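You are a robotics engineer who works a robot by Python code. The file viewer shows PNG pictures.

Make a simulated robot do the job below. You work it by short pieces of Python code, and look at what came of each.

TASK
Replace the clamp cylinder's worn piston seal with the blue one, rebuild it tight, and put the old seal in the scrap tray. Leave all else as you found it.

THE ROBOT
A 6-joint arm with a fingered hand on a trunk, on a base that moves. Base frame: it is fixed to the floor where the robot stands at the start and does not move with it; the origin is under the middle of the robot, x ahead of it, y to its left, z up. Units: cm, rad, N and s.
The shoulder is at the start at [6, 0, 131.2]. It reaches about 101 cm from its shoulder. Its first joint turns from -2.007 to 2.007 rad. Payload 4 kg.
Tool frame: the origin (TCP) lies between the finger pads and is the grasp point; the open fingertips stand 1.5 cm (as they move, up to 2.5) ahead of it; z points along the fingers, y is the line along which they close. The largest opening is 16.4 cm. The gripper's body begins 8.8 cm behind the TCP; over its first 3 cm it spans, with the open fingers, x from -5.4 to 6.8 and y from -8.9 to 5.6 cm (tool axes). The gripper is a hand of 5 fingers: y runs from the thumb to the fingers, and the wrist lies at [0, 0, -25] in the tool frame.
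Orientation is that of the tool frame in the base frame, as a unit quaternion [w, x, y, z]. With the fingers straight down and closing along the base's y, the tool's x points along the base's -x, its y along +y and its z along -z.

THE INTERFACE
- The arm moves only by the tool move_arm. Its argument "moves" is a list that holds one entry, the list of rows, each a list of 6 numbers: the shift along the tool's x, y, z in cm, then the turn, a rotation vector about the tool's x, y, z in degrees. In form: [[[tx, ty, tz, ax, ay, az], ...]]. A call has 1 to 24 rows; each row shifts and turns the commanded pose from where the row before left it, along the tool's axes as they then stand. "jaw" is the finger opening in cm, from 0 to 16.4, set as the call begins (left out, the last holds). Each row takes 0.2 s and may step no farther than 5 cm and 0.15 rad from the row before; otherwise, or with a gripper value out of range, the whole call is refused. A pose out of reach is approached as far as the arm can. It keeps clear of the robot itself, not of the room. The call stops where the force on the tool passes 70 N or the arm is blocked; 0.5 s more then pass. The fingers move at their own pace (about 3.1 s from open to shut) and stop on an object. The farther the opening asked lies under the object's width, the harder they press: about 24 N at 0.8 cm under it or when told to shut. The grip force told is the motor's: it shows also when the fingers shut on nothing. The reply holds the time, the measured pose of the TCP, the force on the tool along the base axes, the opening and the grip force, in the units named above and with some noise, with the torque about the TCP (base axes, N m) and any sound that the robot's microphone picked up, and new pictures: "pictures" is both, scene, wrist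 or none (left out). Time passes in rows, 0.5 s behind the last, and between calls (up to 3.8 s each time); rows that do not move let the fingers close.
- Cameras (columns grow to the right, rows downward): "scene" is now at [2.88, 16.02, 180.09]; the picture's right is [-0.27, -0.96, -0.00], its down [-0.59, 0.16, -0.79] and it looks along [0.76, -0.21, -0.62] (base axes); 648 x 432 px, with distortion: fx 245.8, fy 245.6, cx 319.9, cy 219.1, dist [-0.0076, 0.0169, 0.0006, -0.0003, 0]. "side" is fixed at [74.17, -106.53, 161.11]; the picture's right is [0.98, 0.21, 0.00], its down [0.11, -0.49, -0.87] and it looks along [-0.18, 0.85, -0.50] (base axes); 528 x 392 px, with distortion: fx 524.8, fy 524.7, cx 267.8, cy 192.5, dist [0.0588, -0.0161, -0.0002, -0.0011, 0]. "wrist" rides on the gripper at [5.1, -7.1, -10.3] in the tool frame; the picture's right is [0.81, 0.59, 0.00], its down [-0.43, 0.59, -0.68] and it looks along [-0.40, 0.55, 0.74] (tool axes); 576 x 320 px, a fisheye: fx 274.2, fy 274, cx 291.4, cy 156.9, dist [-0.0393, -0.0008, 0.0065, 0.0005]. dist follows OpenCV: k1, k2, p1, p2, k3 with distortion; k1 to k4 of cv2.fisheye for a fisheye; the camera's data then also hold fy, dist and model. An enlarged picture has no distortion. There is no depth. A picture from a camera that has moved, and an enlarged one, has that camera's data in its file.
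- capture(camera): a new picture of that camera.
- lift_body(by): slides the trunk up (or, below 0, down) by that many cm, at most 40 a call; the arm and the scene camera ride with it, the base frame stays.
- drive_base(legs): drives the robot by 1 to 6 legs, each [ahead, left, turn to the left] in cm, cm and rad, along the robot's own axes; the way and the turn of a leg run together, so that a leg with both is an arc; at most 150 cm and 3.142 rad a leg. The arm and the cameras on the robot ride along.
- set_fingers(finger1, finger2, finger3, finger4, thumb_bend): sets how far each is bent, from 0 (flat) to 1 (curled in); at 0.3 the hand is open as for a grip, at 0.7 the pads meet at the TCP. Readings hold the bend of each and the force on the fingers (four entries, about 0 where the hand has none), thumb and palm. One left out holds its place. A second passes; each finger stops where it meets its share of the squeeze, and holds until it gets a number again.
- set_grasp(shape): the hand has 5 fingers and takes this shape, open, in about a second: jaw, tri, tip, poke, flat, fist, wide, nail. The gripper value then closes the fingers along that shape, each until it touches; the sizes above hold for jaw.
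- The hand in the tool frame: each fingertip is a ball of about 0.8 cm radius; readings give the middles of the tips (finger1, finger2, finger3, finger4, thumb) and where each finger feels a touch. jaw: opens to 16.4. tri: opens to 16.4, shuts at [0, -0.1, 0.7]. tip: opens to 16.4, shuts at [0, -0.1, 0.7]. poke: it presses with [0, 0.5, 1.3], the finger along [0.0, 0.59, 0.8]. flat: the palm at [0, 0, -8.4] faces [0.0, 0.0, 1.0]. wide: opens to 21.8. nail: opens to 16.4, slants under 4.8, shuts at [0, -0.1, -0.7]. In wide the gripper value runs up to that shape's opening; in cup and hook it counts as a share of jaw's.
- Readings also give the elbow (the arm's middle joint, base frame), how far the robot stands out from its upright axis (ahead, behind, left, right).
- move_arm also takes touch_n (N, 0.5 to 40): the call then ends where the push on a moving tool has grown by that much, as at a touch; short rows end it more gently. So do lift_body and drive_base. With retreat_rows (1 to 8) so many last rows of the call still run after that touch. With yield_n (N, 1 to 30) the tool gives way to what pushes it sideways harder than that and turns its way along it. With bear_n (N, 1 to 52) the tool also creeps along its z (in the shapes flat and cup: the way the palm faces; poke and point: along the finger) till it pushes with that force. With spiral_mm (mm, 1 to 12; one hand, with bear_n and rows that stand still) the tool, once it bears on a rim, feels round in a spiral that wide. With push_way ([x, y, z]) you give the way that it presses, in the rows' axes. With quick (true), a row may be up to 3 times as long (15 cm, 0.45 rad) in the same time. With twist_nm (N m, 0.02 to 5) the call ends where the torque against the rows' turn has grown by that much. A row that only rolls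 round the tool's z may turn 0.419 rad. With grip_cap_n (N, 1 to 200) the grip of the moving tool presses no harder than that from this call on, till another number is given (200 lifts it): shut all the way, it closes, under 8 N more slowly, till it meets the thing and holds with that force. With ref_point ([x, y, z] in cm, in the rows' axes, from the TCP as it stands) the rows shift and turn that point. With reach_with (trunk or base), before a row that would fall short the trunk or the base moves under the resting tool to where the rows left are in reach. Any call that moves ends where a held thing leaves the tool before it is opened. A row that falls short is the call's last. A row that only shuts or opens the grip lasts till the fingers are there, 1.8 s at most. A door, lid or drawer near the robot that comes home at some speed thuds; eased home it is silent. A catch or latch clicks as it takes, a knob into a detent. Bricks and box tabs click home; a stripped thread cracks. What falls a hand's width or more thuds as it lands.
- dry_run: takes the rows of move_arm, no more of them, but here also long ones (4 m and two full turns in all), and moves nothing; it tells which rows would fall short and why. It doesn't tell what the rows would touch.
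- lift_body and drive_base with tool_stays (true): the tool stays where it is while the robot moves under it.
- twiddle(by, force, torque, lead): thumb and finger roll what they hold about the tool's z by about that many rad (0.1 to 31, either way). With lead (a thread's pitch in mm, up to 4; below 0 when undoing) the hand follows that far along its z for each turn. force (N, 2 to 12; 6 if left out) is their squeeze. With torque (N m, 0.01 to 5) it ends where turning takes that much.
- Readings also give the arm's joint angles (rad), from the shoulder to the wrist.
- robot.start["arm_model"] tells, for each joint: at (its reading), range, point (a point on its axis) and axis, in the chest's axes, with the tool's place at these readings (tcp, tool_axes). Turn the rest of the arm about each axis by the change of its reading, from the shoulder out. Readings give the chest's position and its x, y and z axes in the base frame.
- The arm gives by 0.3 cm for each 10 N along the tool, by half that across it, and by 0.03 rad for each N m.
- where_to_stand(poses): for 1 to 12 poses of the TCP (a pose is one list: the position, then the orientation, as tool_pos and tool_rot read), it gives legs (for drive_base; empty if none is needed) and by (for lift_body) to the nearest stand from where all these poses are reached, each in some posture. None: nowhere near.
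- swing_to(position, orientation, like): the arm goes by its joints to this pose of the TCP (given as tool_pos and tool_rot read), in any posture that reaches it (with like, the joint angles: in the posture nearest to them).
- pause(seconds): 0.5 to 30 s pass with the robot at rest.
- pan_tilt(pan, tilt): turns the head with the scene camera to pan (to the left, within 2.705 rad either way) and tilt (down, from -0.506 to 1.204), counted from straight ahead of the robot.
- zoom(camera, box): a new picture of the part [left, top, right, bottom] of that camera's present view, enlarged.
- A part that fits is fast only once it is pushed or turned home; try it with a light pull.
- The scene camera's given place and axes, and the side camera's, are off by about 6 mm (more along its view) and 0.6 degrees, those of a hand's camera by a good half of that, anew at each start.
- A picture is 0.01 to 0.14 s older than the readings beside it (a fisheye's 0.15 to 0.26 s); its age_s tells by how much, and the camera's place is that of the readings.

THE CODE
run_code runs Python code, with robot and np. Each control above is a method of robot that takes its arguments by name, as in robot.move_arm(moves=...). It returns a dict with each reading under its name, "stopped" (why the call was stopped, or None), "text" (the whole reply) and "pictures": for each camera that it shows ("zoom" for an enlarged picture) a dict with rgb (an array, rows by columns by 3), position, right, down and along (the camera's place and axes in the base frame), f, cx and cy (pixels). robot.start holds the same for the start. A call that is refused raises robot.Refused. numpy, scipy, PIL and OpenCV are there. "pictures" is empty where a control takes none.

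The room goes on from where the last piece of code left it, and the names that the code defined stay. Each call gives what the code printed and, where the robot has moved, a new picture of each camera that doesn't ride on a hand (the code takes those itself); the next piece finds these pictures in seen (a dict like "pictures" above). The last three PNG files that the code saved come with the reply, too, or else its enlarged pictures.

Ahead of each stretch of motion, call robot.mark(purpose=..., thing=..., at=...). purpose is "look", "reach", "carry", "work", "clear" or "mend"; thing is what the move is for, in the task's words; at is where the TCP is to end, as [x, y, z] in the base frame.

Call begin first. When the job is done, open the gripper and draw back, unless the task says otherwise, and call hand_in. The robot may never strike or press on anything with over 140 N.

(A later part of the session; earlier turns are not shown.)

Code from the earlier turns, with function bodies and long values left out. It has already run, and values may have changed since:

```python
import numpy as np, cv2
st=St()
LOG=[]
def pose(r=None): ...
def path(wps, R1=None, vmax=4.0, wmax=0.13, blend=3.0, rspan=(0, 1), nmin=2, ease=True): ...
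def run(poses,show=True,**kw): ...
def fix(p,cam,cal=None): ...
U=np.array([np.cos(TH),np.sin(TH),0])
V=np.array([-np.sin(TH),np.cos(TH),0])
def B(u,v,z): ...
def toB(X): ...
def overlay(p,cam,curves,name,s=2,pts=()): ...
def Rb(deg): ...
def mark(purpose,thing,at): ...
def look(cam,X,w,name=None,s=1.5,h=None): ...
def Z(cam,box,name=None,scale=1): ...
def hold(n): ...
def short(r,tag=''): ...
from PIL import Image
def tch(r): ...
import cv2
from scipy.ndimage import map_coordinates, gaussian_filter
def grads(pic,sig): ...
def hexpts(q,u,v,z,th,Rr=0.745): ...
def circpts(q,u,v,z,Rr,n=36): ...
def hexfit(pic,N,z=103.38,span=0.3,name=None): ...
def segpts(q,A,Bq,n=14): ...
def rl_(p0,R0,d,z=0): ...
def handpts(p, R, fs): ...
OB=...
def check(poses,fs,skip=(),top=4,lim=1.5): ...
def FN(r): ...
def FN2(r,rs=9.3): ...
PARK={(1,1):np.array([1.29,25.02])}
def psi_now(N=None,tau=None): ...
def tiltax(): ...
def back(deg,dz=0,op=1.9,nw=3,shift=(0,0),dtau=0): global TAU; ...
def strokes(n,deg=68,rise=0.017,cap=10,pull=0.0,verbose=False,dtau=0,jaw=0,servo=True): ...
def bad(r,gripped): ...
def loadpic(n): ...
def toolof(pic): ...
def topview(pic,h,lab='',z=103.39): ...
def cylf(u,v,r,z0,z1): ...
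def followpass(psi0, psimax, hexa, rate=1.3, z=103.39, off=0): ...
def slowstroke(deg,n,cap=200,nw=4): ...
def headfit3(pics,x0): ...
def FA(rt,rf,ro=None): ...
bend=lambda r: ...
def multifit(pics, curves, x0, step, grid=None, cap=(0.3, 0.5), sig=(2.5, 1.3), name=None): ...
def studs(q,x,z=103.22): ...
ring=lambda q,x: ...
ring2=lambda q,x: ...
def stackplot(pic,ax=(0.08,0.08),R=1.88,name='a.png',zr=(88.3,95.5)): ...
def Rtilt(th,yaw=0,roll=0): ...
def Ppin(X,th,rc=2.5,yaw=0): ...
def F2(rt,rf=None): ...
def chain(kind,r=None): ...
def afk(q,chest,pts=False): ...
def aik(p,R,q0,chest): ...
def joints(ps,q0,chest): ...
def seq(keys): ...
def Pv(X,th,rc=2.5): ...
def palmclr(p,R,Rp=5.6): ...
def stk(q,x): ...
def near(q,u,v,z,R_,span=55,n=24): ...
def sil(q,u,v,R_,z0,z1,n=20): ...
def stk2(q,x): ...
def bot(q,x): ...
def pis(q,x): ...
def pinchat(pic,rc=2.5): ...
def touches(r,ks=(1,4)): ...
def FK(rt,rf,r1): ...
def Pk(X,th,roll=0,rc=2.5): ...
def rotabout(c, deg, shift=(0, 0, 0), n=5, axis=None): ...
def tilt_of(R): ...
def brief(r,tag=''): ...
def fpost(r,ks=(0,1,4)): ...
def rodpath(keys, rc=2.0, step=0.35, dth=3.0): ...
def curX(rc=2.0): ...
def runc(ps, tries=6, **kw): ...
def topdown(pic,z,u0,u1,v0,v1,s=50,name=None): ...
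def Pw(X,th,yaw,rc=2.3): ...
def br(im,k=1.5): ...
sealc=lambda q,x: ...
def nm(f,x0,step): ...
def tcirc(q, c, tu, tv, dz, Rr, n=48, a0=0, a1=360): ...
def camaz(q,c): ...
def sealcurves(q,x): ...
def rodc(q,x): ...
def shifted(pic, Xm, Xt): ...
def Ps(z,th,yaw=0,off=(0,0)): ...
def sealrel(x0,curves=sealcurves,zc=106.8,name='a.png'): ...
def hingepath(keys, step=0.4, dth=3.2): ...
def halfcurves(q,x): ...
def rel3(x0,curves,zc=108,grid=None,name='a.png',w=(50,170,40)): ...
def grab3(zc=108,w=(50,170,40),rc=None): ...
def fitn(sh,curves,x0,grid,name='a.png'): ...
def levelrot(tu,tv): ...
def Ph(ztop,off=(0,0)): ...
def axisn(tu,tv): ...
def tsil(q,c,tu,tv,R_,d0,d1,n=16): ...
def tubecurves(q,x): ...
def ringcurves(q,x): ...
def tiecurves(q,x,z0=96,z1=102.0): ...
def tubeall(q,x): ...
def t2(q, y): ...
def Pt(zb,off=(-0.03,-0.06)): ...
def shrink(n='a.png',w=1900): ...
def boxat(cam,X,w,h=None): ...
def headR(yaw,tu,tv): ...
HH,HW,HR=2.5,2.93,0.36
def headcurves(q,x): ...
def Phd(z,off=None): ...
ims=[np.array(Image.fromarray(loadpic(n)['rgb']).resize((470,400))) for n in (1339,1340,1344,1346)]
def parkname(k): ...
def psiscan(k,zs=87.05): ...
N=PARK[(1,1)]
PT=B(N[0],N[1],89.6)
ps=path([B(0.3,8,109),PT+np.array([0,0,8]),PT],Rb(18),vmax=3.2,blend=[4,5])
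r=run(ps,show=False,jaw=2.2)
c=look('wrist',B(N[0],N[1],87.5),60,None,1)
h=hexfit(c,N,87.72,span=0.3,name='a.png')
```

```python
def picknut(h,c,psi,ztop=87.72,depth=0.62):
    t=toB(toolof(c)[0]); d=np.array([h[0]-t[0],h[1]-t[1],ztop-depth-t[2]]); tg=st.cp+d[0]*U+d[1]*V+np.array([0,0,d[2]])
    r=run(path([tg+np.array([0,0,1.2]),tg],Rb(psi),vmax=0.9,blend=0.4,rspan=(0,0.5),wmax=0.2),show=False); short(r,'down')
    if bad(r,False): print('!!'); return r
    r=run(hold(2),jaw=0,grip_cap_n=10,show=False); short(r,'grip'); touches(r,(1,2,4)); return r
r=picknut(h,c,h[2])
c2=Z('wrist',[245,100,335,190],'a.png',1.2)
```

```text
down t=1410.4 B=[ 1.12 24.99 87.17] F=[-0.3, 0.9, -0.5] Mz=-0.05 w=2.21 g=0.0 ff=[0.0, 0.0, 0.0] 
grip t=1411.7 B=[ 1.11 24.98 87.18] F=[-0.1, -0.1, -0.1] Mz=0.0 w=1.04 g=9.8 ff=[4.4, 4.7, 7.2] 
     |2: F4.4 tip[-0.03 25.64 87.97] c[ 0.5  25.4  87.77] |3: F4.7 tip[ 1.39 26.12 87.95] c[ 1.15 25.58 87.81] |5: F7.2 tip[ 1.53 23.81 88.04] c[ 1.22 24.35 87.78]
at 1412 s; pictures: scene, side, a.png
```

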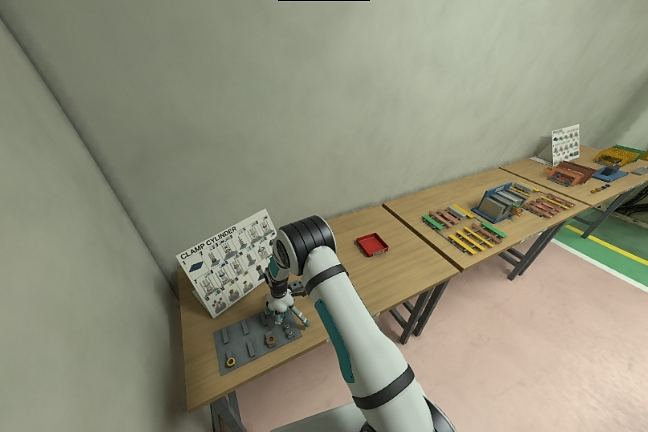

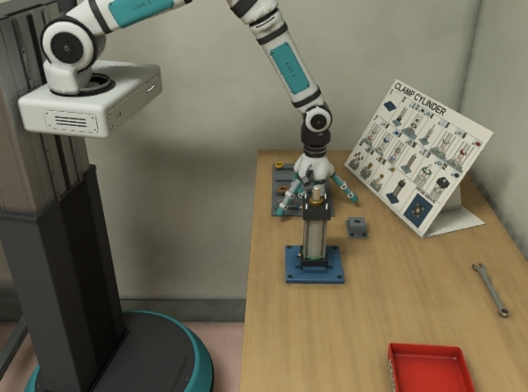

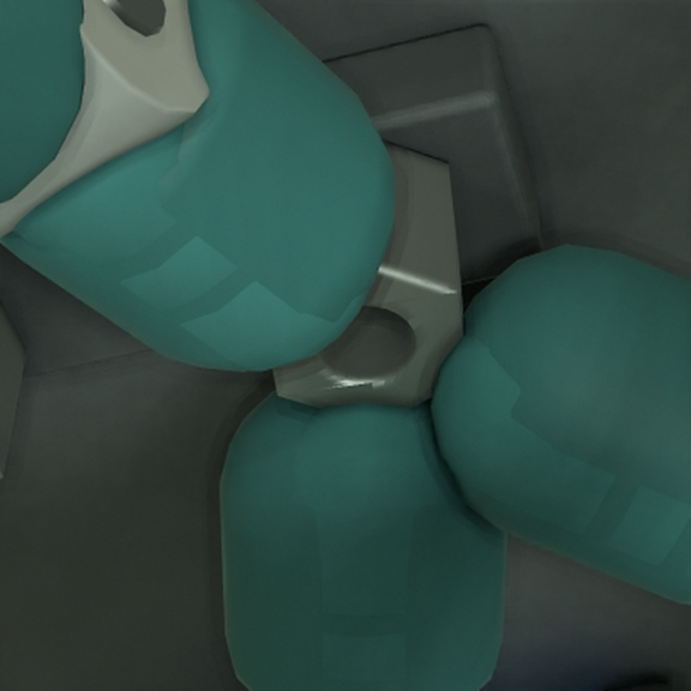

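```python
import time, inspect
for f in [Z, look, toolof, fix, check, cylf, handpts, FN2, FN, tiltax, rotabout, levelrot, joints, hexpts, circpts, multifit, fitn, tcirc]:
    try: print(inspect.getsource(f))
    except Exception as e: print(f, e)
print(OB.keys())
c=Z('wrist',[245,100,335,190],'a.png',1)
print(st.r['text'])
```

```text
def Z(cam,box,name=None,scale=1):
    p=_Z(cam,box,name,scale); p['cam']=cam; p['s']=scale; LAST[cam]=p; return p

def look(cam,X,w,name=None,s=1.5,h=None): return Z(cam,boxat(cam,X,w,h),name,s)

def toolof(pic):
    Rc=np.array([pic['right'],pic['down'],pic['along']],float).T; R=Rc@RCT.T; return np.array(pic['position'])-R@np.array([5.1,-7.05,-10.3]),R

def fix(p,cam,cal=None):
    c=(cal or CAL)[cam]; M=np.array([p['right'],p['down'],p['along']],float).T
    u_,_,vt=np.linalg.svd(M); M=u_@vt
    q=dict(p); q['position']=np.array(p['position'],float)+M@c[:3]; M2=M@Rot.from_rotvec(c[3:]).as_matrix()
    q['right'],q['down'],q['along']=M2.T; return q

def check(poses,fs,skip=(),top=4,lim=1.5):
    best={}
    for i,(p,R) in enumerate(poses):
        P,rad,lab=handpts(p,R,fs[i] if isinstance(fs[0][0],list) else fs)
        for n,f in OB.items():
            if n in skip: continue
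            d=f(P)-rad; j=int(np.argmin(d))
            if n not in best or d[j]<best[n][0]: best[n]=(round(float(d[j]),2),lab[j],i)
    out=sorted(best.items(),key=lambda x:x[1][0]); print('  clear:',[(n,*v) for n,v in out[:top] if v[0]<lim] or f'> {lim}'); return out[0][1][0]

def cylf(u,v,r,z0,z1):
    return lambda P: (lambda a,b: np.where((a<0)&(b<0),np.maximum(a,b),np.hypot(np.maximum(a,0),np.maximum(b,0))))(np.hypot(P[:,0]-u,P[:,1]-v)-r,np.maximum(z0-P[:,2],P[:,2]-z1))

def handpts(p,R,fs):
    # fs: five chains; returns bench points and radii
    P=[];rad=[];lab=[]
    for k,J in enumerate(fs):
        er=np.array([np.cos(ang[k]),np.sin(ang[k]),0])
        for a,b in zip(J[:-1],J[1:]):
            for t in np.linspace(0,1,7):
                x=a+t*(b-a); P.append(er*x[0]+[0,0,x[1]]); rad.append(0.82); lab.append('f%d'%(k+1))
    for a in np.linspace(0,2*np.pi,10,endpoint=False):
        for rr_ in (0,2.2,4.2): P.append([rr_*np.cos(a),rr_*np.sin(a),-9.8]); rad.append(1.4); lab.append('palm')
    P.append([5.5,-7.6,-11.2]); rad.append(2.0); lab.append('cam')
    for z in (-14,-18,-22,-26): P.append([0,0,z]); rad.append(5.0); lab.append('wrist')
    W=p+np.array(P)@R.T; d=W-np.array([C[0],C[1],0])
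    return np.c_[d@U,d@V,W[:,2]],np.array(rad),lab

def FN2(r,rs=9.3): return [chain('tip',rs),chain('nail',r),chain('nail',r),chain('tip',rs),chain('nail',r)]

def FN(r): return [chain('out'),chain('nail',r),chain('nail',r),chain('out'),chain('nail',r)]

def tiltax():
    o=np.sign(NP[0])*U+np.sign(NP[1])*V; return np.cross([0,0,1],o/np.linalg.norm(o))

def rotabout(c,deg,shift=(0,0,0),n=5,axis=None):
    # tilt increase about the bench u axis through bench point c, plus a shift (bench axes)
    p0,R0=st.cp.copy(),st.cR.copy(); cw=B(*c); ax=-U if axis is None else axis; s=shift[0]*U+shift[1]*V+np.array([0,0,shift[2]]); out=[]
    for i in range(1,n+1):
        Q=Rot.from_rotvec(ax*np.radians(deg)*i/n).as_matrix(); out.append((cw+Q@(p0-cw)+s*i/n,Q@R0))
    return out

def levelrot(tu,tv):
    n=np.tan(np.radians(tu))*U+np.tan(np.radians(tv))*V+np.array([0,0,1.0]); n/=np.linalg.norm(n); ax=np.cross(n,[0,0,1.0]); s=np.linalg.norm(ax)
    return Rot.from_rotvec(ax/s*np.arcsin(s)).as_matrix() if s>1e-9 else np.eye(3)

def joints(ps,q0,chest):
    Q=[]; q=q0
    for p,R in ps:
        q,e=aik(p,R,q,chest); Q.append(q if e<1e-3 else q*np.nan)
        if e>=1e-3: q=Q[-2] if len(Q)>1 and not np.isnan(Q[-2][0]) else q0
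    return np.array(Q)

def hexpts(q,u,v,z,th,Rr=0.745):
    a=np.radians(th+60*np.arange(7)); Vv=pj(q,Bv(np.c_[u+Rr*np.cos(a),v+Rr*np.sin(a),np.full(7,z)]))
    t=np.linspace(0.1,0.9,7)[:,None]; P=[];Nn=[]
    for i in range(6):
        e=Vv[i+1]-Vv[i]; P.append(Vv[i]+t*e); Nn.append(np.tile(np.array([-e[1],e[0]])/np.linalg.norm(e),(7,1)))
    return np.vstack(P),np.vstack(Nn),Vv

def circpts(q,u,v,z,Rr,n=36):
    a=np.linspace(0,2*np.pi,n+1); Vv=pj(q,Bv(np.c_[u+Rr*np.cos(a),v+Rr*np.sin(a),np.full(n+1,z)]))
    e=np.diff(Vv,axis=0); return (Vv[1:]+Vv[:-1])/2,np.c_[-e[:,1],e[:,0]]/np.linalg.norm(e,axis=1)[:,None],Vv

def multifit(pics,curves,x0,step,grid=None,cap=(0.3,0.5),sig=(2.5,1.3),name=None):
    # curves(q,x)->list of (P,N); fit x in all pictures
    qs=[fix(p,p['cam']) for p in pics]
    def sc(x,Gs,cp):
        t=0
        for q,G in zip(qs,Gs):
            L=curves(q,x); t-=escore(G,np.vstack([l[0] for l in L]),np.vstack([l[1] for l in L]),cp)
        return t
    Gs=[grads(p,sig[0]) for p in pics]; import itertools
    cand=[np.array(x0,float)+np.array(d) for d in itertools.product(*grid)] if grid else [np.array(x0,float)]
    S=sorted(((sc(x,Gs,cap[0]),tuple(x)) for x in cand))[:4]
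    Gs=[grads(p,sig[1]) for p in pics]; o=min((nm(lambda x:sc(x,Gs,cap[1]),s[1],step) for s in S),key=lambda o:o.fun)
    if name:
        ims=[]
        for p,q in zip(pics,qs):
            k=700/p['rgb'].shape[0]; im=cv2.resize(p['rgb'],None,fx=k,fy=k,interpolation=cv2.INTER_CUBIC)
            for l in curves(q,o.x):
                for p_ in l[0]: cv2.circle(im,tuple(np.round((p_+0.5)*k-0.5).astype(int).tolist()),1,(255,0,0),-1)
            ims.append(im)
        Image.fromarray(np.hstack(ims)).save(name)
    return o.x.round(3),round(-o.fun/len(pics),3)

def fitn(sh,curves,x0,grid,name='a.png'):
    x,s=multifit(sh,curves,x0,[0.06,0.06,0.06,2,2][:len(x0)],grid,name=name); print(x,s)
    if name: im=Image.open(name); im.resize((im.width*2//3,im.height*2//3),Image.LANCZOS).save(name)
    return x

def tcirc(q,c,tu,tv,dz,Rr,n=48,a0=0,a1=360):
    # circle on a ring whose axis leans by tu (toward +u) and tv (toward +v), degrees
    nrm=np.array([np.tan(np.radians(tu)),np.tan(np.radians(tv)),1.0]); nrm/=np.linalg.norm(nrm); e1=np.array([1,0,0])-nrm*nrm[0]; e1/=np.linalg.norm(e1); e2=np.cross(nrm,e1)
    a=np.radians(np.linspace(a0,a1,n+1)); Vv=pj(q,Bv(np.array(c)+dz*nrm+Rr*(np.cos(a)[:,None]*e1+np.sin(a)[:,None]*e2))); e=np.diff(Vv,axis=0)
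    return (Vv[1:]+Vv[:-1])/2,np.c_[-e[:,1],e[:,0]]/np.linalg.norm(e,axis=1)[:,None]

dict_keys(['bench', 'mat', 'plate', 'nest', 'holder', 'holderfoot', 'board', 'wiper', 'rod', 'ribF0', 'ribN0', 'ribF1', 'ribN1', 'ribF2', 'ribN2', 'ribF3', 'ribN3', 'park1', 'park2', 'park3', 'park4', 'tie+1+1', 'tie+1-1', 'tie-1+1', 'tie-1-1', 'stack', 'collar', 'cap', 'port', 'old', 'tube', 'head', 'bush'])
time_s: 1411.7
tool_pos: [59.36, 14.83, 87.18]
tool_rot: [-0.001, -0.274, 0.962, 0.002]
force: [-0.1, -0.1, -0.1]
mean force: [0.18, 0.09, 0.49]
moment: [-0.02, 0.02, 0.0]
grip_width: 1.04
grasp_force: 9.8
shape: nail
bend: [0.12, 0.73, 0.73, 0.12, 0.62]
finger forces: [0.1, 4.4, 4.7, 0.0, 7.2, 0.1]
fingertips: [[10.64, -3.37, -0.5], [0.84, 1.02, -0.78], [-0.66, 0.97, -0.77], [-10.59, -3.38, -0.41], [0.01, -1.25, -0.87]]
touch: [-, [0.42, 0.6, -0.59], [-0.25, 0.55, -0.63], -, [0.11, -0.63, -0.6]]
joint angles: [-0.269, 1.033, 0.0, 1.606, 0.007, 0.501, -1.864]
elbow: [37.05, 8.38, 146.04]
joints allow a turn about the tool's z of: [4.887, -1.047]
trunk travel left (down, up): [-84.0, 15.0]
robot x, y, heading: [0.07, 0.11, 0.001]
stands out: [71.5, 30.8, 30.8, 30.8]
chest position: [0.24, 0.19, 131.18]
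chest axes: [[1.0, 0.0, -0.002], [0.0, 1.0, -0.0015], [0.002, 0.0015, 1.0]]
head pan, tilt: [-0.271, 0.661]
at 1412 s; pictures: a.png
```

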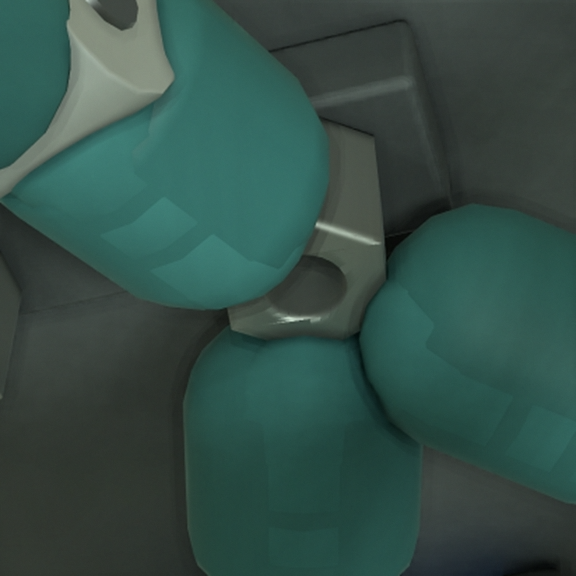

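```python
OB.pop('park1',None)
NP=(2.11,2.12); TAU=0.0
p0=st.cp.copy(); print(toB(p0), psi_now())
hov=B(NP[0],NP[1],105.9)
ps=path([p0+[0,0,2.5],B(1.6,20,100),B(2.3,8,108),hov+[0,0,1.0],hov],Rb(50),vmax=3.6,blend=[1.5,5,4,0.8],rspan=(0.08,0.85))
print(len(ps)); check(ps,FN2(1.3),skip=('ribF0','mat','bench'),top=6,lim=3)
for psi in (56,50,40,20,0,-10):
    print(psi); check([(B(NP[0],NP[1],z),Rb(psi)) for z in (105.9,104.2,103.4,102.9)],FN2(1.9),skip=('tie+1+1','head'),top=3,lim=3)
```

```text
[ 1.25  24.897 87.049] 20.743000000000023
13
  clear: [('rod', 0.64, 'f1', 9), ('park2', 1.61, 'f3', 0), ('tie-1+1', 1.7, 'f1', 8), ('head', 1.99, 'f1', 7), ('ribN0', 2.08, 'f2', 0), ('park3', 2.16, 'f2', 0)]
56
  clear: [('tie-1+1', -0.17, 'f2', 3), ('bush', 0.08, 'f2', 3), ('rod', 0.35, 'f2', 1)]
50
  clear: [('tie-1+1', -0.18, 'f2', 3), ('bush', 0.21, 'f2', 3), ('rod', 0.56, 'f2', 3)]
40
  clear: [('tie-1+1', 0.07, 'f2', 3), ('bush', 0.46, 'f2', 3), ('rod', 0.89, 'f2', 3)]
20
  clear: [('tie+1-1', 0.38, 'f5', 3), ('bush', 0.61, 'f5', 3), ('rod', 1.07, 'f5', 1)]
0
  clear: [('tie+1-1', -0.18, 'f5', 3), ('bush', 0.12, 'f5', 3), ('rod', 0.41, 'f5', 1)]
-10
  clear: [('bush', -0.03, 'f5', 3), ('rod', 0.03, 'f5', 1), ('tie+1-1', 0.05, 'f5', 3)]
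at 1412 s; pictures: none, as the robot has not moved
```

```python
hov=B(NP[0],NP[1],105.8)
ps=[(p0+[0,0,0.6],st.cR.copy())]; st0=st.cp.copy(); st.cp=ps[0][0]
ps+=path([p0+[0,0,3.5],B(1.8,20,102),B(2.3,9,109.5),hov+[0,0,2.2],hov],Rb(45),vmax=3.6,blend=[1.5,5,4,1.5],rspan=(0.08,0.85)); st.cp=st0
print(len(ps)); d=check(ps,FN2(1.3),skip=('ribF0','mat','bench'),top=6,lim=3)
if d>0.5:
    mark('carry','nut 1 to its tie rod',B(NP[0],NP[1],103.4))
    r=runc(ps); short(r,'hover'); touches(r,(1,2,4))
    c=Z('wrist',[235,90,345,200],'a.png',1)
    c2=look('side',B(NP[0],NP[1],104.5),60,'b.png',1.5); c3=look('scene',B(NP[0],NP[1],104.5),50,'c.png',1.5)
```

```text
14
  clear: [('rod', 0.8, 'f2', 13), ('park2', 1.6, 'f3', 0), ('ribN0', 2.03, 'f2', 0), ('park3', 2.14, 'f2', 0), ('tie+1+1', 2.63, 'f3', 13), ('tie-1+1', 2.79, 'f2', 13)]
hover t=1414.9 B=[  2.03   2.11 105.87] F=[0.5, 0.1, -0.7] Mz=0.0 w=1.04 g=10.2 ff=[4.4, 4.5, 7.0] 
     |2: F4.4 tip[  0.85   2.35 106.61] c[  1.32   2.23 106.36] |3: F4.5 tip[  1.82   3.26 106.64] c[  1.81   2.8  106.47] |5: F7.0 tip[  2.91   1.22 106.74] c[  2.49   1.55 106.38]
at 1415 s; pictures: scene, side, a.png, b.png, c.png
```

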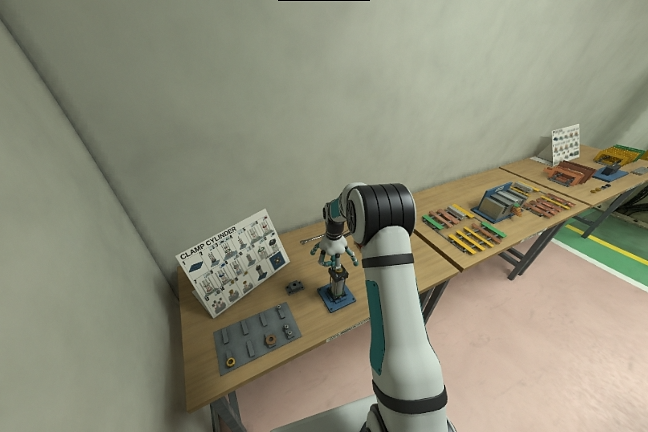

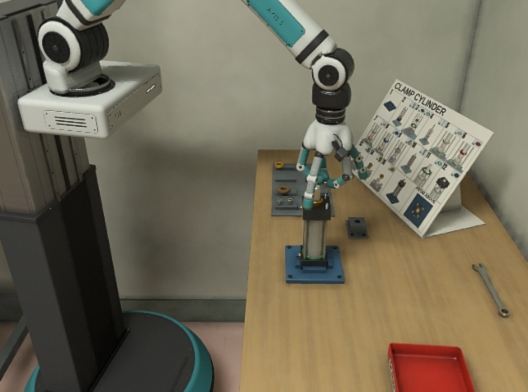

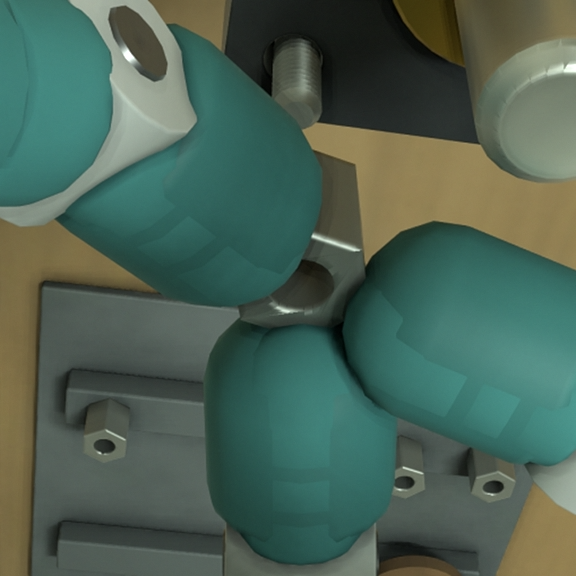

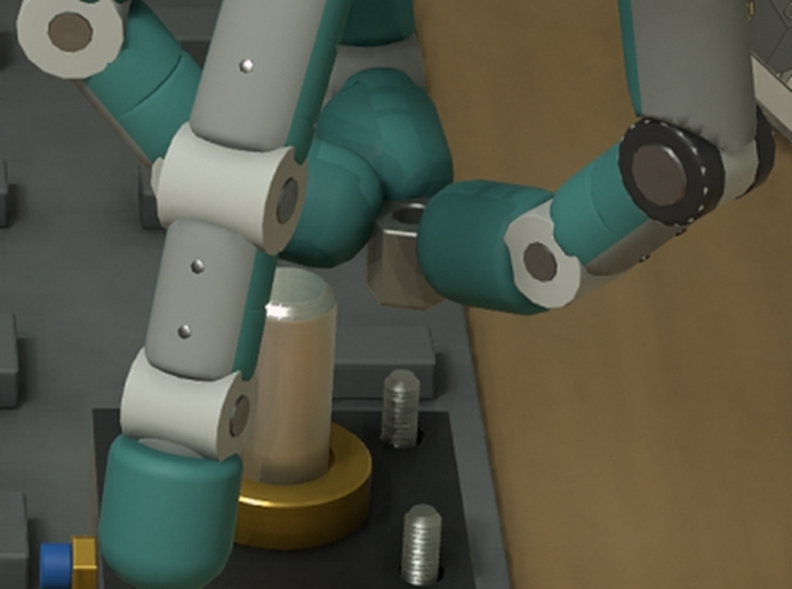

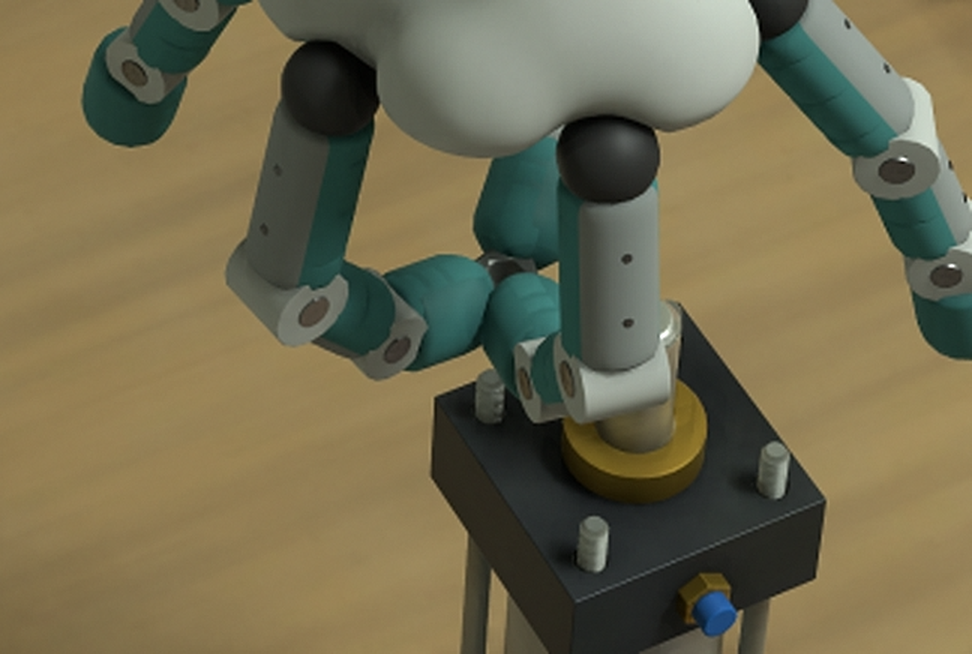

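```python
from scipy.ndimage import binary_dilation, binary_closing
def tealmask(pic,d=3):
    a=pic['rgb'].astype(float); m=(a[...,1]>a[...,0]*1.35+4)&(a[...,2]>a[...,0]*1.25+3); return binary_dilation(binary_closing(m,iterations=2),iterations=d)
NH=1.41
def nutcurves(q,x):
    c=np.array(x[:3]); M=headR(x[3],x[4],x[5]); cam=M.T@(toB(q['position'])-c); T=lambda *p:c+M@np.array(p,float); L=[]; Rr=0.745
    for k in range(6):
        a0,a1=np.radians(60*k),np.radians(60*k+60); A_=Rr*np.array([np.cos(a0),np.sin(a0)]); B_=Rr*np.array([np.cos(a1),np.sin(a1)]); n=(A_+B_)/2; n/=np.linalg.norm(n)
        L.append(segpts(q,T(*A_,0),T(*B_,0),8))
        if cam[:2]@n>1.0:
            L.append(segpts(q,T(*A_,-NH),T(*B_,-NH),8)); L.append(segpts(q,T(*A_,-0.1),T(*A_,-NH+0.05),8)); L.append(segpts(q,T(*B_,-0.1),T(*B_,-NH+0.05),8))
    L.append(tcirc(q,c,x[4],x[5],0,0.335,24)); return L
def studcurves(q,x): return sil(q,x[0],x[1],0.3,102.1,103.1,10)+[circpts(q,x[0],x[1],103.2,0.22,16)[:2]]
def maskfit(pics,curves,x0,step,grid=None,name=None,prior=None,sig=(2.5,1.3),cap=(0.3,0.5)):
    import itertools
    qs=[fix(p,p['cam']) for p in pics]; Ms=[gaussian_filter((~tealmask(p)).astype(float),1.5) for p in pics]
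    def sc(x,Gs,cp):
        t=0
        for q,G,M in zip(qs,Gs,Ms):
            L=curves(q,x); P=np.vstack([l[0] for l in L]); Nn=np.vstack([l[1] for l in L]); s=0
            for gx,gy in G: s=s+(map_coordinates(gx,[P[:,1],P[:,0]],order=1)*Nn[:,0]+map_coordinates(gy,[P[:,1],P[:,0]],order=1)*Nn[:,1])**2
            w=map_coordinates(M,[P[:,1],P[:,0]],order=1); t-=(np.minimum(np.sqrt(s),cp)*w+0.25*cp*(1-w)).mean()
        return t+(prior(x) if prior else 0)
    Gs=[grads(p,sig[0]) for p in pics]
    cand=[np.array(x0,float)+np.array(d) for d in itertools.product(*grid)] if grid else [np.array(x0,float)]
    S=sorted(((sc(x,Gs,cap[0]),tuple(x)) for x in cand))[:5]
    S=[nm(lambda x:sc(x,Gs,cap[0]),s[1],step).x for s in S]
    Gs=[grads(p,sig[1]) for p in pics]; o=min((nm(lambda x:sc(x,Gs,cap[1]),s,np.array(step)*0.5) for s in S),key=lambda o:o.fun)
    if name: overlay(pics,[(curves,o.x)],name)
    return o.x.round(3),round(-o.fun/len(pics),3)
def overlay(pics,cx,name):
    ims=[]
    for p in pics:
        q=fix(p,p['cam']); k=700/p['rgb'].shape[0]; im=cv2.resize(p['rgb'],None,fx=k,fy=k,interpolation=cv2.INTER_CUBIC)
        for curves,x in cx:
            for l in curves(q,x):
                for p_ in l[0]: cv2.circle(im,tuple(np.round((p_+0.5)*k-0.5).astype(int).tolist()),1,(255,0,0),-1)
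        ims.append(im)
    Image.fromarray(np.hstack(ims)).save(name)
g3=[-0.12,0,0.12]
for pic in (c,c2,c3):
    print(pic['cam'],maskfit([pic],studcurves,[2.11,2.12],[0.05,0.05],[np.arange(-0.3,0.31,0.1)]*2))
xs,_=maskfit([c,c2],studcurves,[2.11,2.12],[0.05,0.05],[np.arange(-0.3,0.31,0.1)]*2); print('stud',xs)
xn,s=maskfit([c,c2],nutcurves,[2.05,2.15,106.4,45,0,0],[0.06,0.06,0.06,4,3,3],[g3,g3,[-0.1,0.1],[-20,-10,0,10,20,30],[0],[0]]); print('nut',xn,s,'tcp',toB(toolof(c)[0]))
overlay([c,c2],[(studcurves,xs),(nutcurves,xn)],'a.png')
```

```text
wrist (array([2.135, 1.796]), np.float64(0.357))
side (array([2.093, 2.067]), np.float64(0.432))
scene (array([2.126, 2.21 ]), np.float64(0.422))
stud [2.098 2.068]
nut [  2.062   1.964 106.331  45.715  -0.547   0.188] 0.255 tcp [  2.01    1.948 105.912]
at 1415 s; pictures: a.png
```

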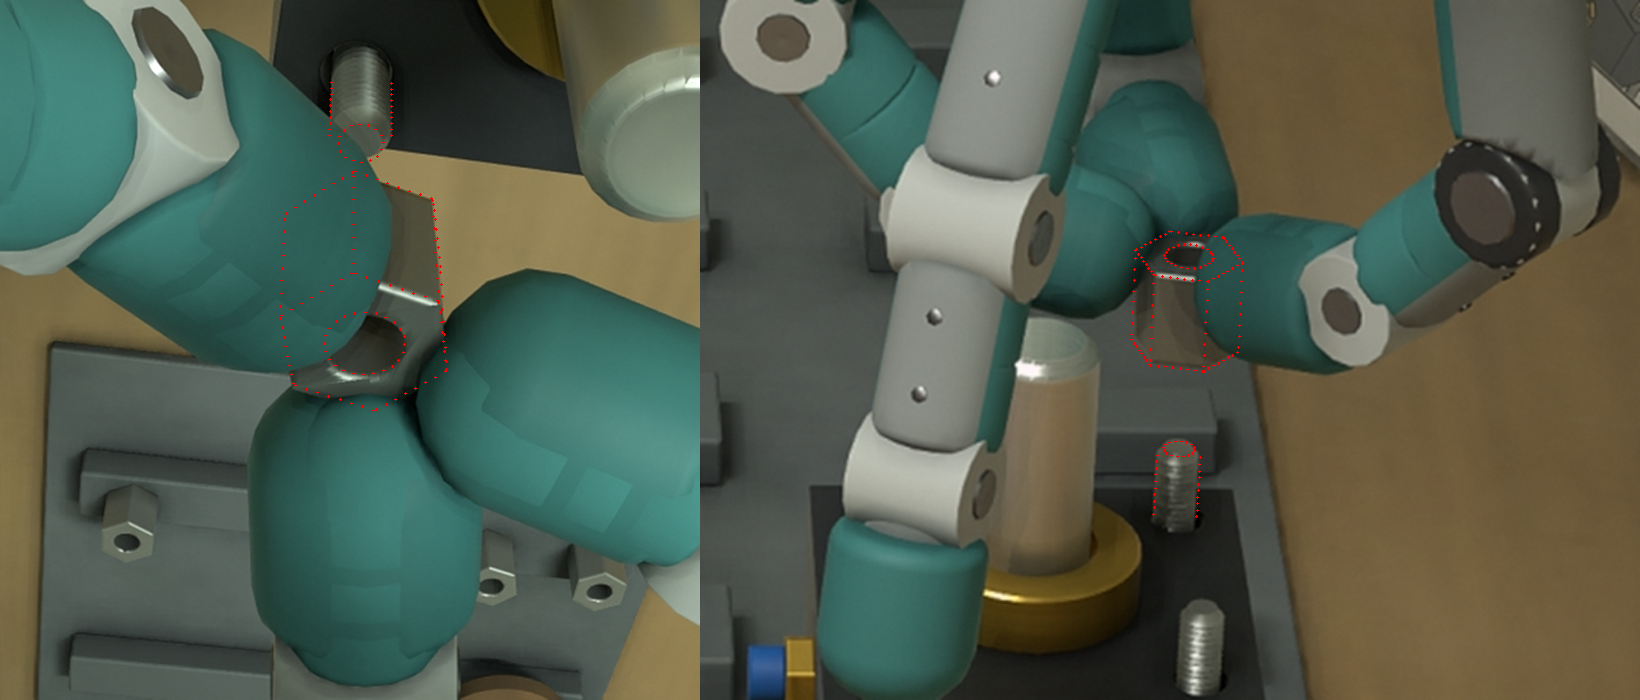

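```python
def avgpic(cam,box,n=8):
    L=[Z(cam,box,None,1) for _ in range(n)]; p=dict(L[-1])
    for k in ('position','right','down','along'): p[k]=np.mean([l[k] for l in L],0)
    p['rgb']=np.mean([l['rgb'] for l in L],0).round().astype(np.uint8); p['sd']=np.std([l['position'] for l in L],0); return p
t0=time.time(); ca=avgpic('wrist',[235,90,345,200]); print(ca['sd'],toB(toolof(ca)[0]),time.time()-t0)
def studcurves(q,x): return sil(q,x[0],x[1],0.3,102.1,103.1,10)+[circpts(q,x[0],x[1],103.2,0.25,16)[:2],near(q,x[0],x[1],102.0,0.42,90,16)]
print(HR)
print('stud',maskfit([ca],studcurves,[2.11,2.12],[0.05,0.05],[np.arange(-0.3,0.31,0.1)]*2))
print('rod',maskfit([ca],rodc,[0,0],[0.05,0.05],[np.arange(-0.3,0.31,0.1)]*2))
xn,s=maskfit([ca,c2,c3],nutcurves,[2.05,2.1,106.35,45,0,0],[0.06,0.06,0.06,4,3,3],[g3,g3,[-0.1,0.1],[0],[0],[0]]); print('nut',xn,s)
xs,_=maskfit([ca,c2,c3],studcurves,[2.11,2.12],[0.05,0.05],[np.arange(-0.3,0.31,0.1)]*2); print('stud',xs)
overlay([ca,c3],[(studcurves,xs),(nutcurves,xn)],'a.png')
```

```text
[0. 0. 0.] [  2.01    1.948 105.912] 3.7137503623962402
0.36
stud (array([2.069, 2.141]), np.float64(0.316))
rod (array([-0.083, -0.059]), np.float64(0.28))
nut [  2.061   1.961 106.333  45.626  -0.527   0.268] 0.222
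stud [2.097 2.242]
at 1415 s; pictures: a.png
```

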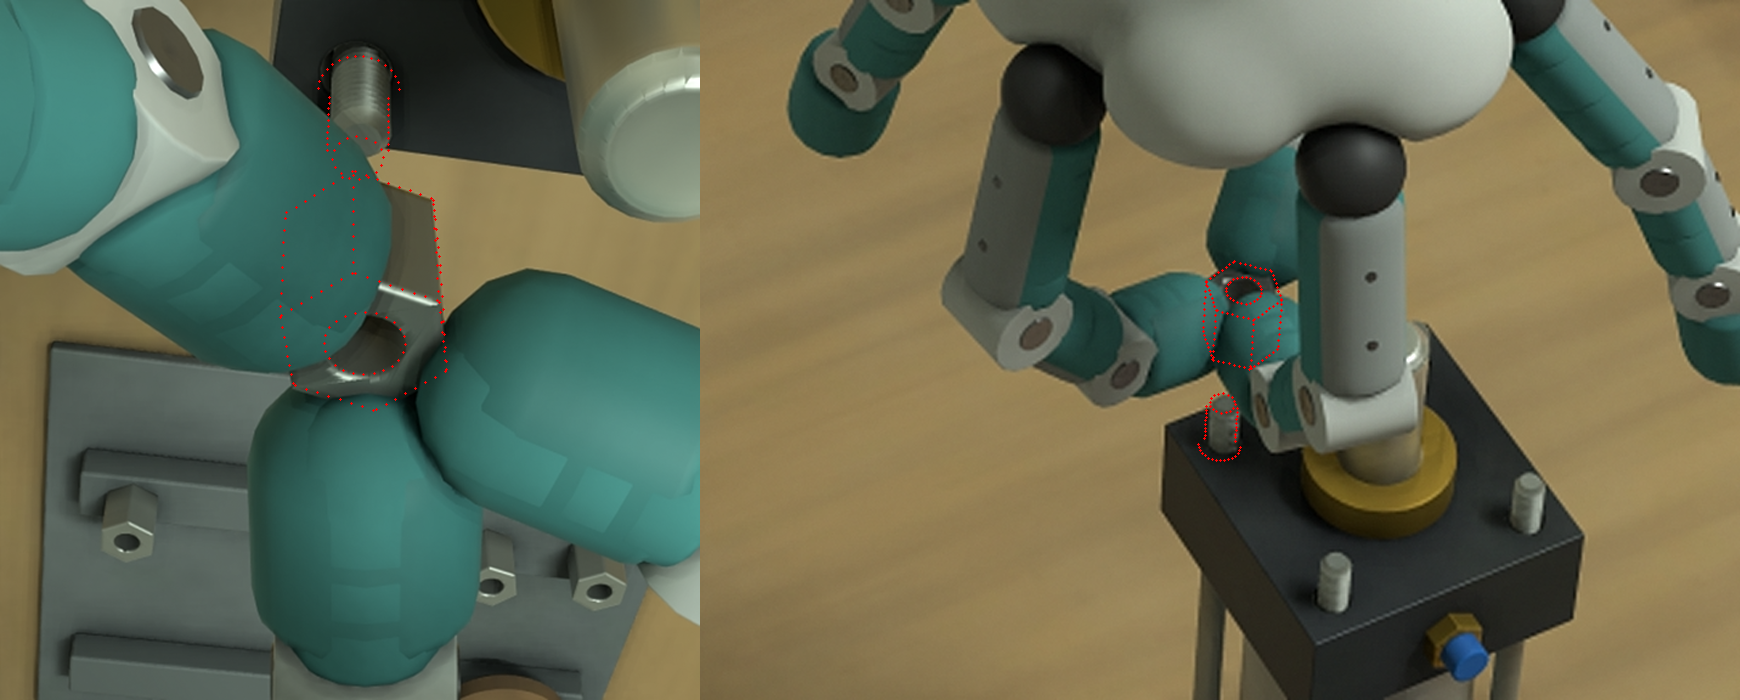

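```python
p1=st.cp+0.03*U+0.15*V; R=st.cR.copy()
ps=[(p1-[0,0,z],R) for z in (0.5,1.0,1.4,1.65,1.85,2.05,2.25,2.45,2.6,2.7)]
mark('carry','nut 1 onto its tie rod',ps[-1][0])
r=run(ps,touch_n=3,show=False); short(r,'down'); touches(r,(1,2,4))
c=Z('wrist',[235,90,345,200],None,1); c2=look('side',B(NP[0],NP[1],103.5),60,None,1.5)
t=toB(toolof(c)[0]); print(t)
xn,s=maskfit([c,c2],nutcurves,[t[0]+0.05,t[1]+0.02,t[2]+0.42,45,0,0],[0.06,0.06,0.06,4,3,3],[g3,g3,[-0.1,0.1],[0],[0],[0]],name='a.png'); print('nut',xn,s)
```

```text
down t=1417.4 B=[  2.05   2.23 103.54] F=[1.2, 1.2, 0.8] Mz=0.03 w=1.04 g=9.9 ff=[4.3, 5.0, 7.4] stopped in row 10: the force on the tool changed by as much as was asked; the commanded pose now lies on the row's line, as far along as the tool got
     |2: F4.3 tip[  0.87   2.46 104.28] c[  1.3    2.31 103.86] |3: F5.0 tip[  1.83   3.38 104.31] c[  1.88   2.94 103.88] |5: F7.4 tip[  2.92   1.34 104.41] c[  2.51   1.7  103.86]
[  2.07    2.231 103.468]
nut [  2.122   2.335 103.591  44.392   0.588  -0.48 ] 0.277
at 1417 s; pictures: scene, side, a.png
```

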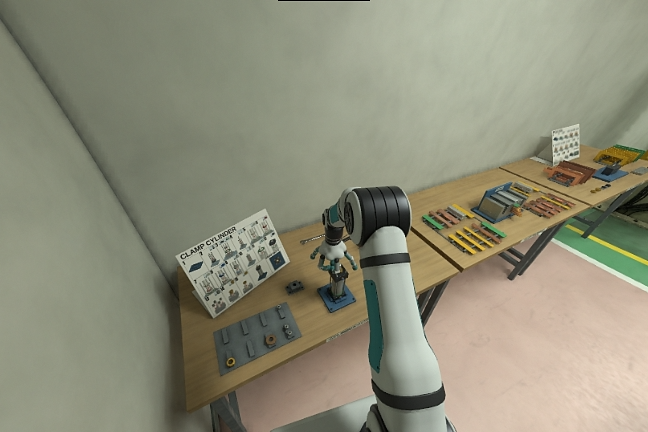

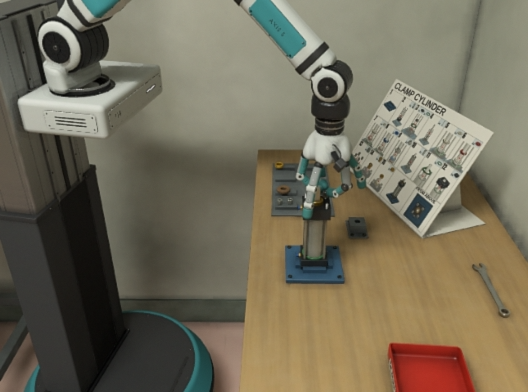

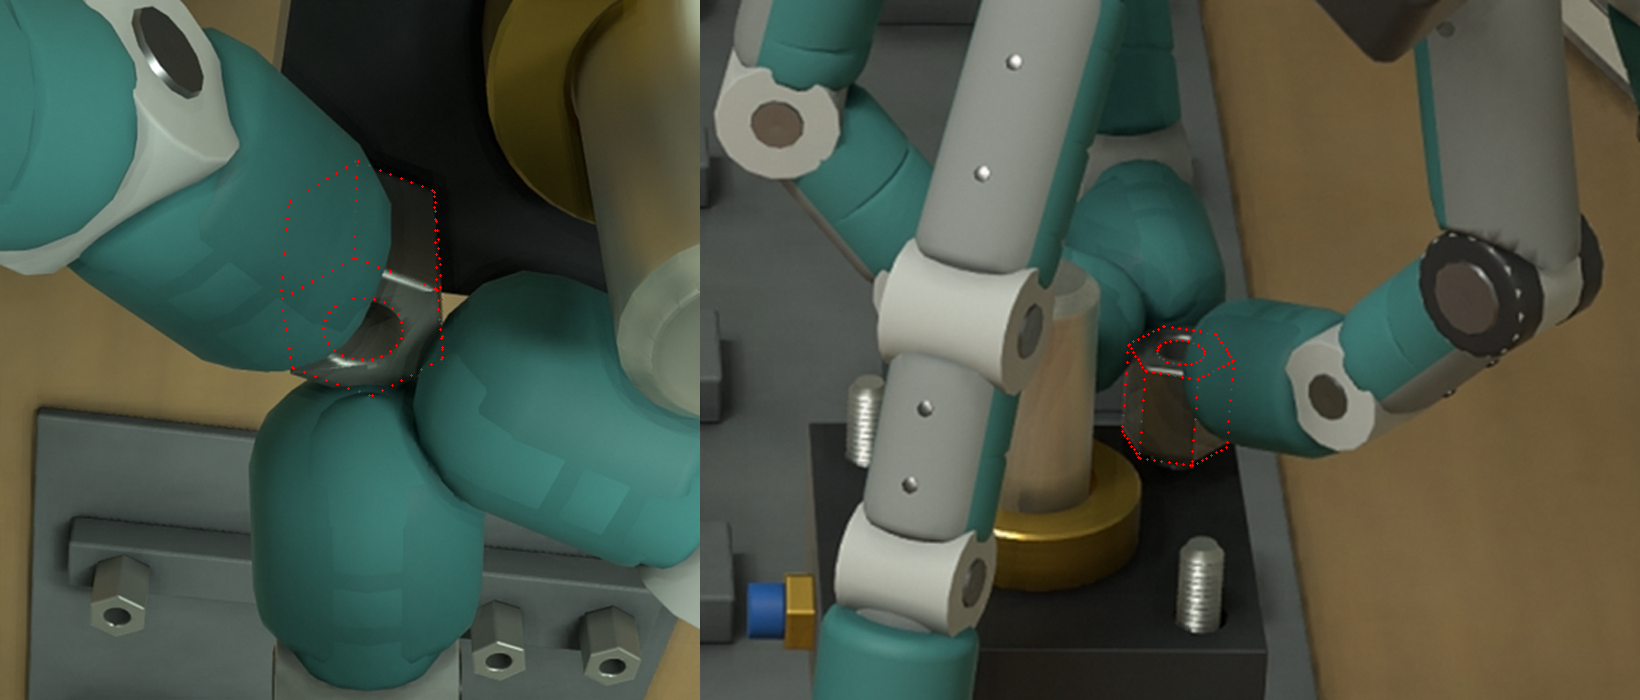

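```python
R=st.cR.copy(); st.cR=R; print(toB(st.cp))
mark('work','nut 1: screw on',st.cp)
p0=st.cp.copy()-0.05*V
r=run([rl_(p0,R,-52*k/4,-0.1*min(1,k/2)) for k in (1,2,3,4)],show=False); short(r,'turn'); tch(r)
if not bad(r,True):
    r=back(64,dz=0,dtau=2.0); short(r,'back'); tch(r)
    ZTOP=103.8; c=Z('wrist',[255,115,325,185],None,1); h=hexfit(c,NP,ZTOP,span=0.225,name='a.png'); print(h,toB(toolof(c)[0]),psi_now())
```

```text
[  2.047   2.229 103.54 ]
turn t=1418.6 B=[  2.02   2.26 103.54] F=[4.0, 0.3, 2.0] Mz=0.0 w=1.09 g=10.2 ff=[4.5, 5.7, 7.6] 
      |2: F4.5 r1.20 l0.05 z-0.74 (in0.49 lat0.06 dn0.48) |3: F5.7 r1.17 l-0.04 z-0.77 (in0.45 lat0.06 dn0.57) |5: F7.6 r1.25 l0.01 z-0.87 (in0.52 lat0.13 dn0.47)
back t=1420.2 B=[  2.01   2.21 103.35] F=[-1.0, -0.6, 0.6] Mz=0.01 w=1.88 g=0.0 ff=[0.0, 0.0, 0.1] 
[ 2.231  2.027 -5.325  0.535  0.502] [  2.063   2.103 103.298] 57.0
at 1420 s; pictures: scene, side, a.png
```

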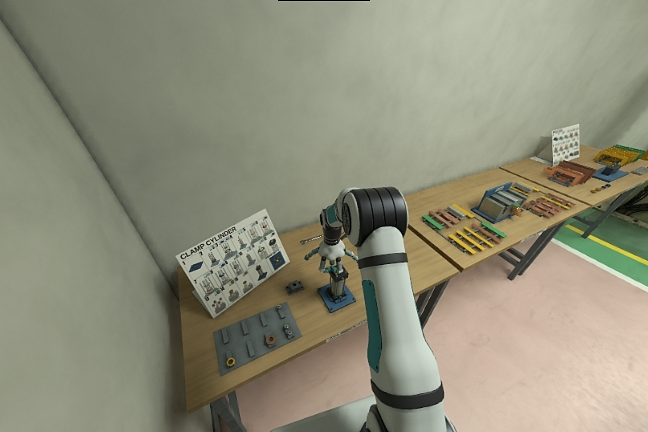

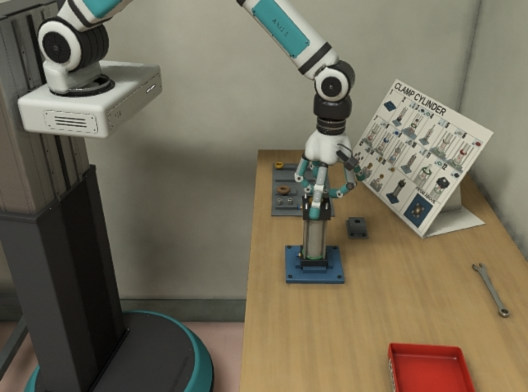

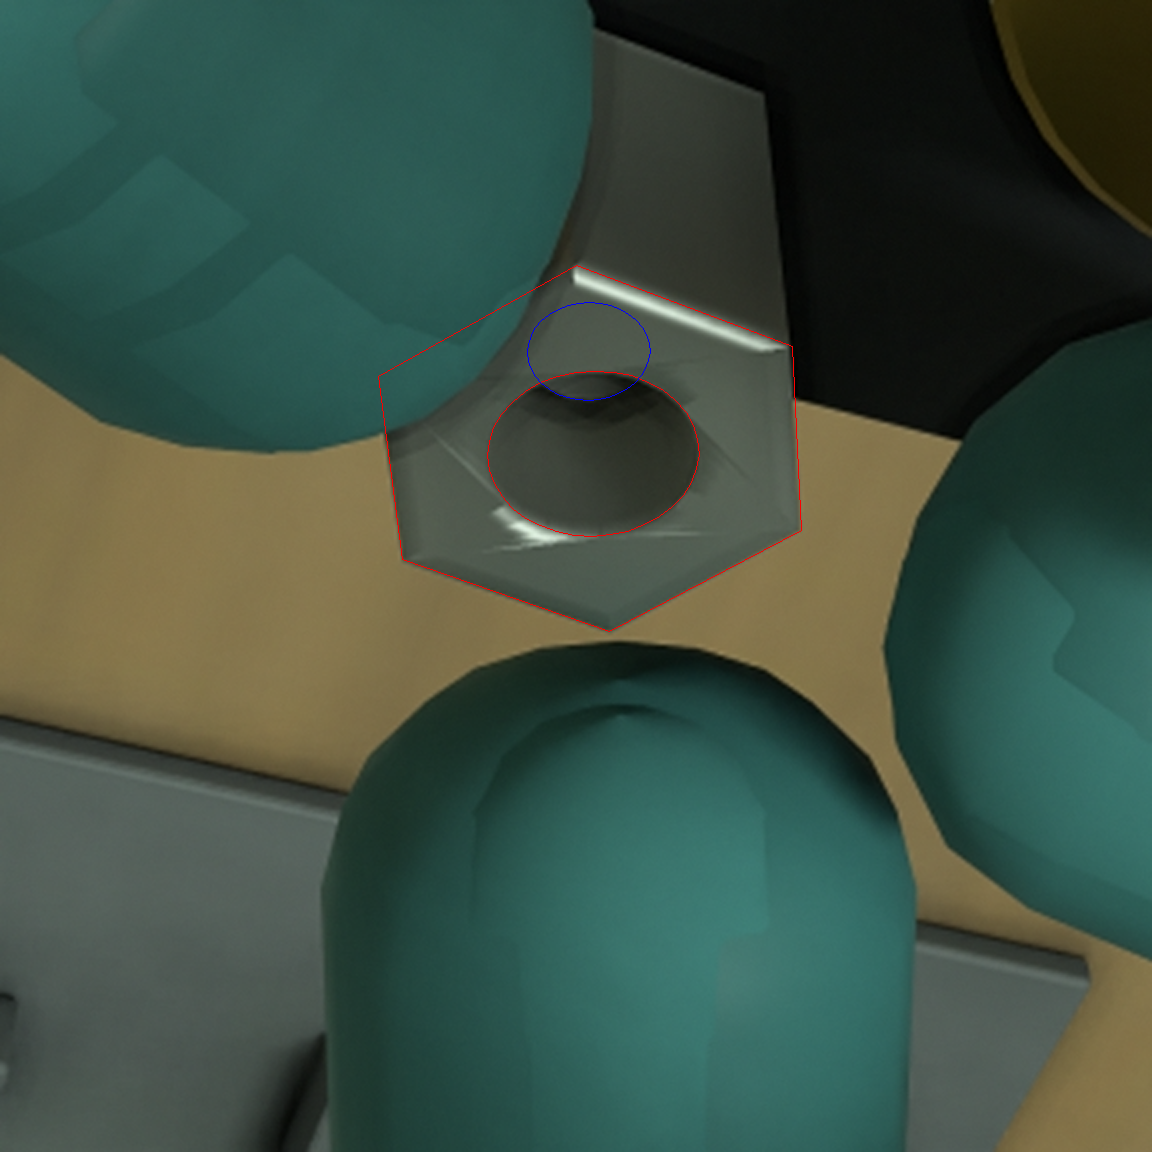

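```python
def turn(deg,cap=10,pull=0,jaw=0,pre=None,**kw):
    sg=np.sign(deg); p0,R0=st.cp.copy()+(0 if pre is None else pre[0]*U+pre[1]*V+np.array([0,0,pre[2]])),st.cR.copy()
    ps_=[rl_(p0,R0,sg*0.6),rl_(p0,R0,sg*1.5)]+[rl_(p0,R0,sg*1.5+(deg-sg*1.5)*k/3) for k in (1,2,3)]
    if pull: ps_+=[rl_(p0,R0,deg,pull)]
    return run(ps_,jaw=jaw,grip_cap_n=cap,show=False,**kw)
def hx(name=None,z=None):
    c=Z('wrist',[255,115,325,185],None,1); h=hexfit(c,NP,z or ZTOP,span=0.225,name=name); st.tv=topview(c,h,f'{h[2]:.0f} d{h[3]:.3f}',z or ZTOP); st.h=h; st.c=c
    print('   nut',h,'tcp',toB(toolof(c)[0]).round(2),'psi %.1f'%psi_now()); return h
r=turn(-67,10,pre=(0.1,-0.04,0)); short(r,'turn'); tch(r)
if not bad(r,True):
    r=back(67,dz=-0.017); short(r,'back'); hx()
    if strokes(4,-67,verbose=True)=='ok': ZTOP=103.68; hx('a.png')
```

```text
turn t=1421.8 B=[  2.06   2.26 103.38] F=[0.3, 0.6, 0.4] Mz=0.01 w=0.89 g=10.1 ff=[4.7, 6.1, 8.3] 
      |2: F4.7 r1.27 l0.08 z-0.78 (in0.53 lat-0.12 dn0.48) |3: F6.1 r1.25 l0.15 z-0.72 (in0.54 lat-0.18 dn0.40) |5: F8.3 r1.21 l0.05 z-0.84 (in0.50 lat-0.03 dn0.51)
back t=1423.5 B=[  2.04   2.21 103.38] F=[0.2, -0.4, 0.5] Mz=0.0 w=1.92 g=0.0 ff=[0.1, 0.1, 0.0] 
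   nut [ 2.143  2.288 -4.042  0.53   0.545] tcp [  2.07   2.2  103.42] psi 57.0
turn t=1425.0 B=[  2.05   2.23 103.39] F=[-0.2, 0.9, 1.2] Mz=-0.01 w=0.87 g=9.9 ff=[5.2, 6.1, 8.6] 
turn t=1428.2 B=[  2.15   2.22 103.33] F=[-1.3, -1.0, 3.5] Mz=0.02 w=1.01 g=10.4 ff=[4.8, 5.0, 9.0] 
turn t=1431.3 B=[  2.2    2.17 103.34] F=[0.8, 0.5, 1.0] Mz=0.06 w=1.09 g=10.3 ff=[4.6, 4.7, 7.2] 
turn t=1434.5 B=[  2.17   2.24 103.33] F=[2.3, -0.1, 0.2] Mz=0.04 w=1.03 g=10.4 ff=[4.9, 5.2, 8.3] 
 4 strokes, t=1436.2 Mz mean 0.027 F mean [0.4 0.1 1.5] cp [  2.17   2.14 103.36] tau 2.0
   nut [ 2.174  2.096 21.287  0.465  0.525] tcp [  2.14   2.1  103.23] psi 57.0
at 1436 s; pictures: scene, side, a.png
```

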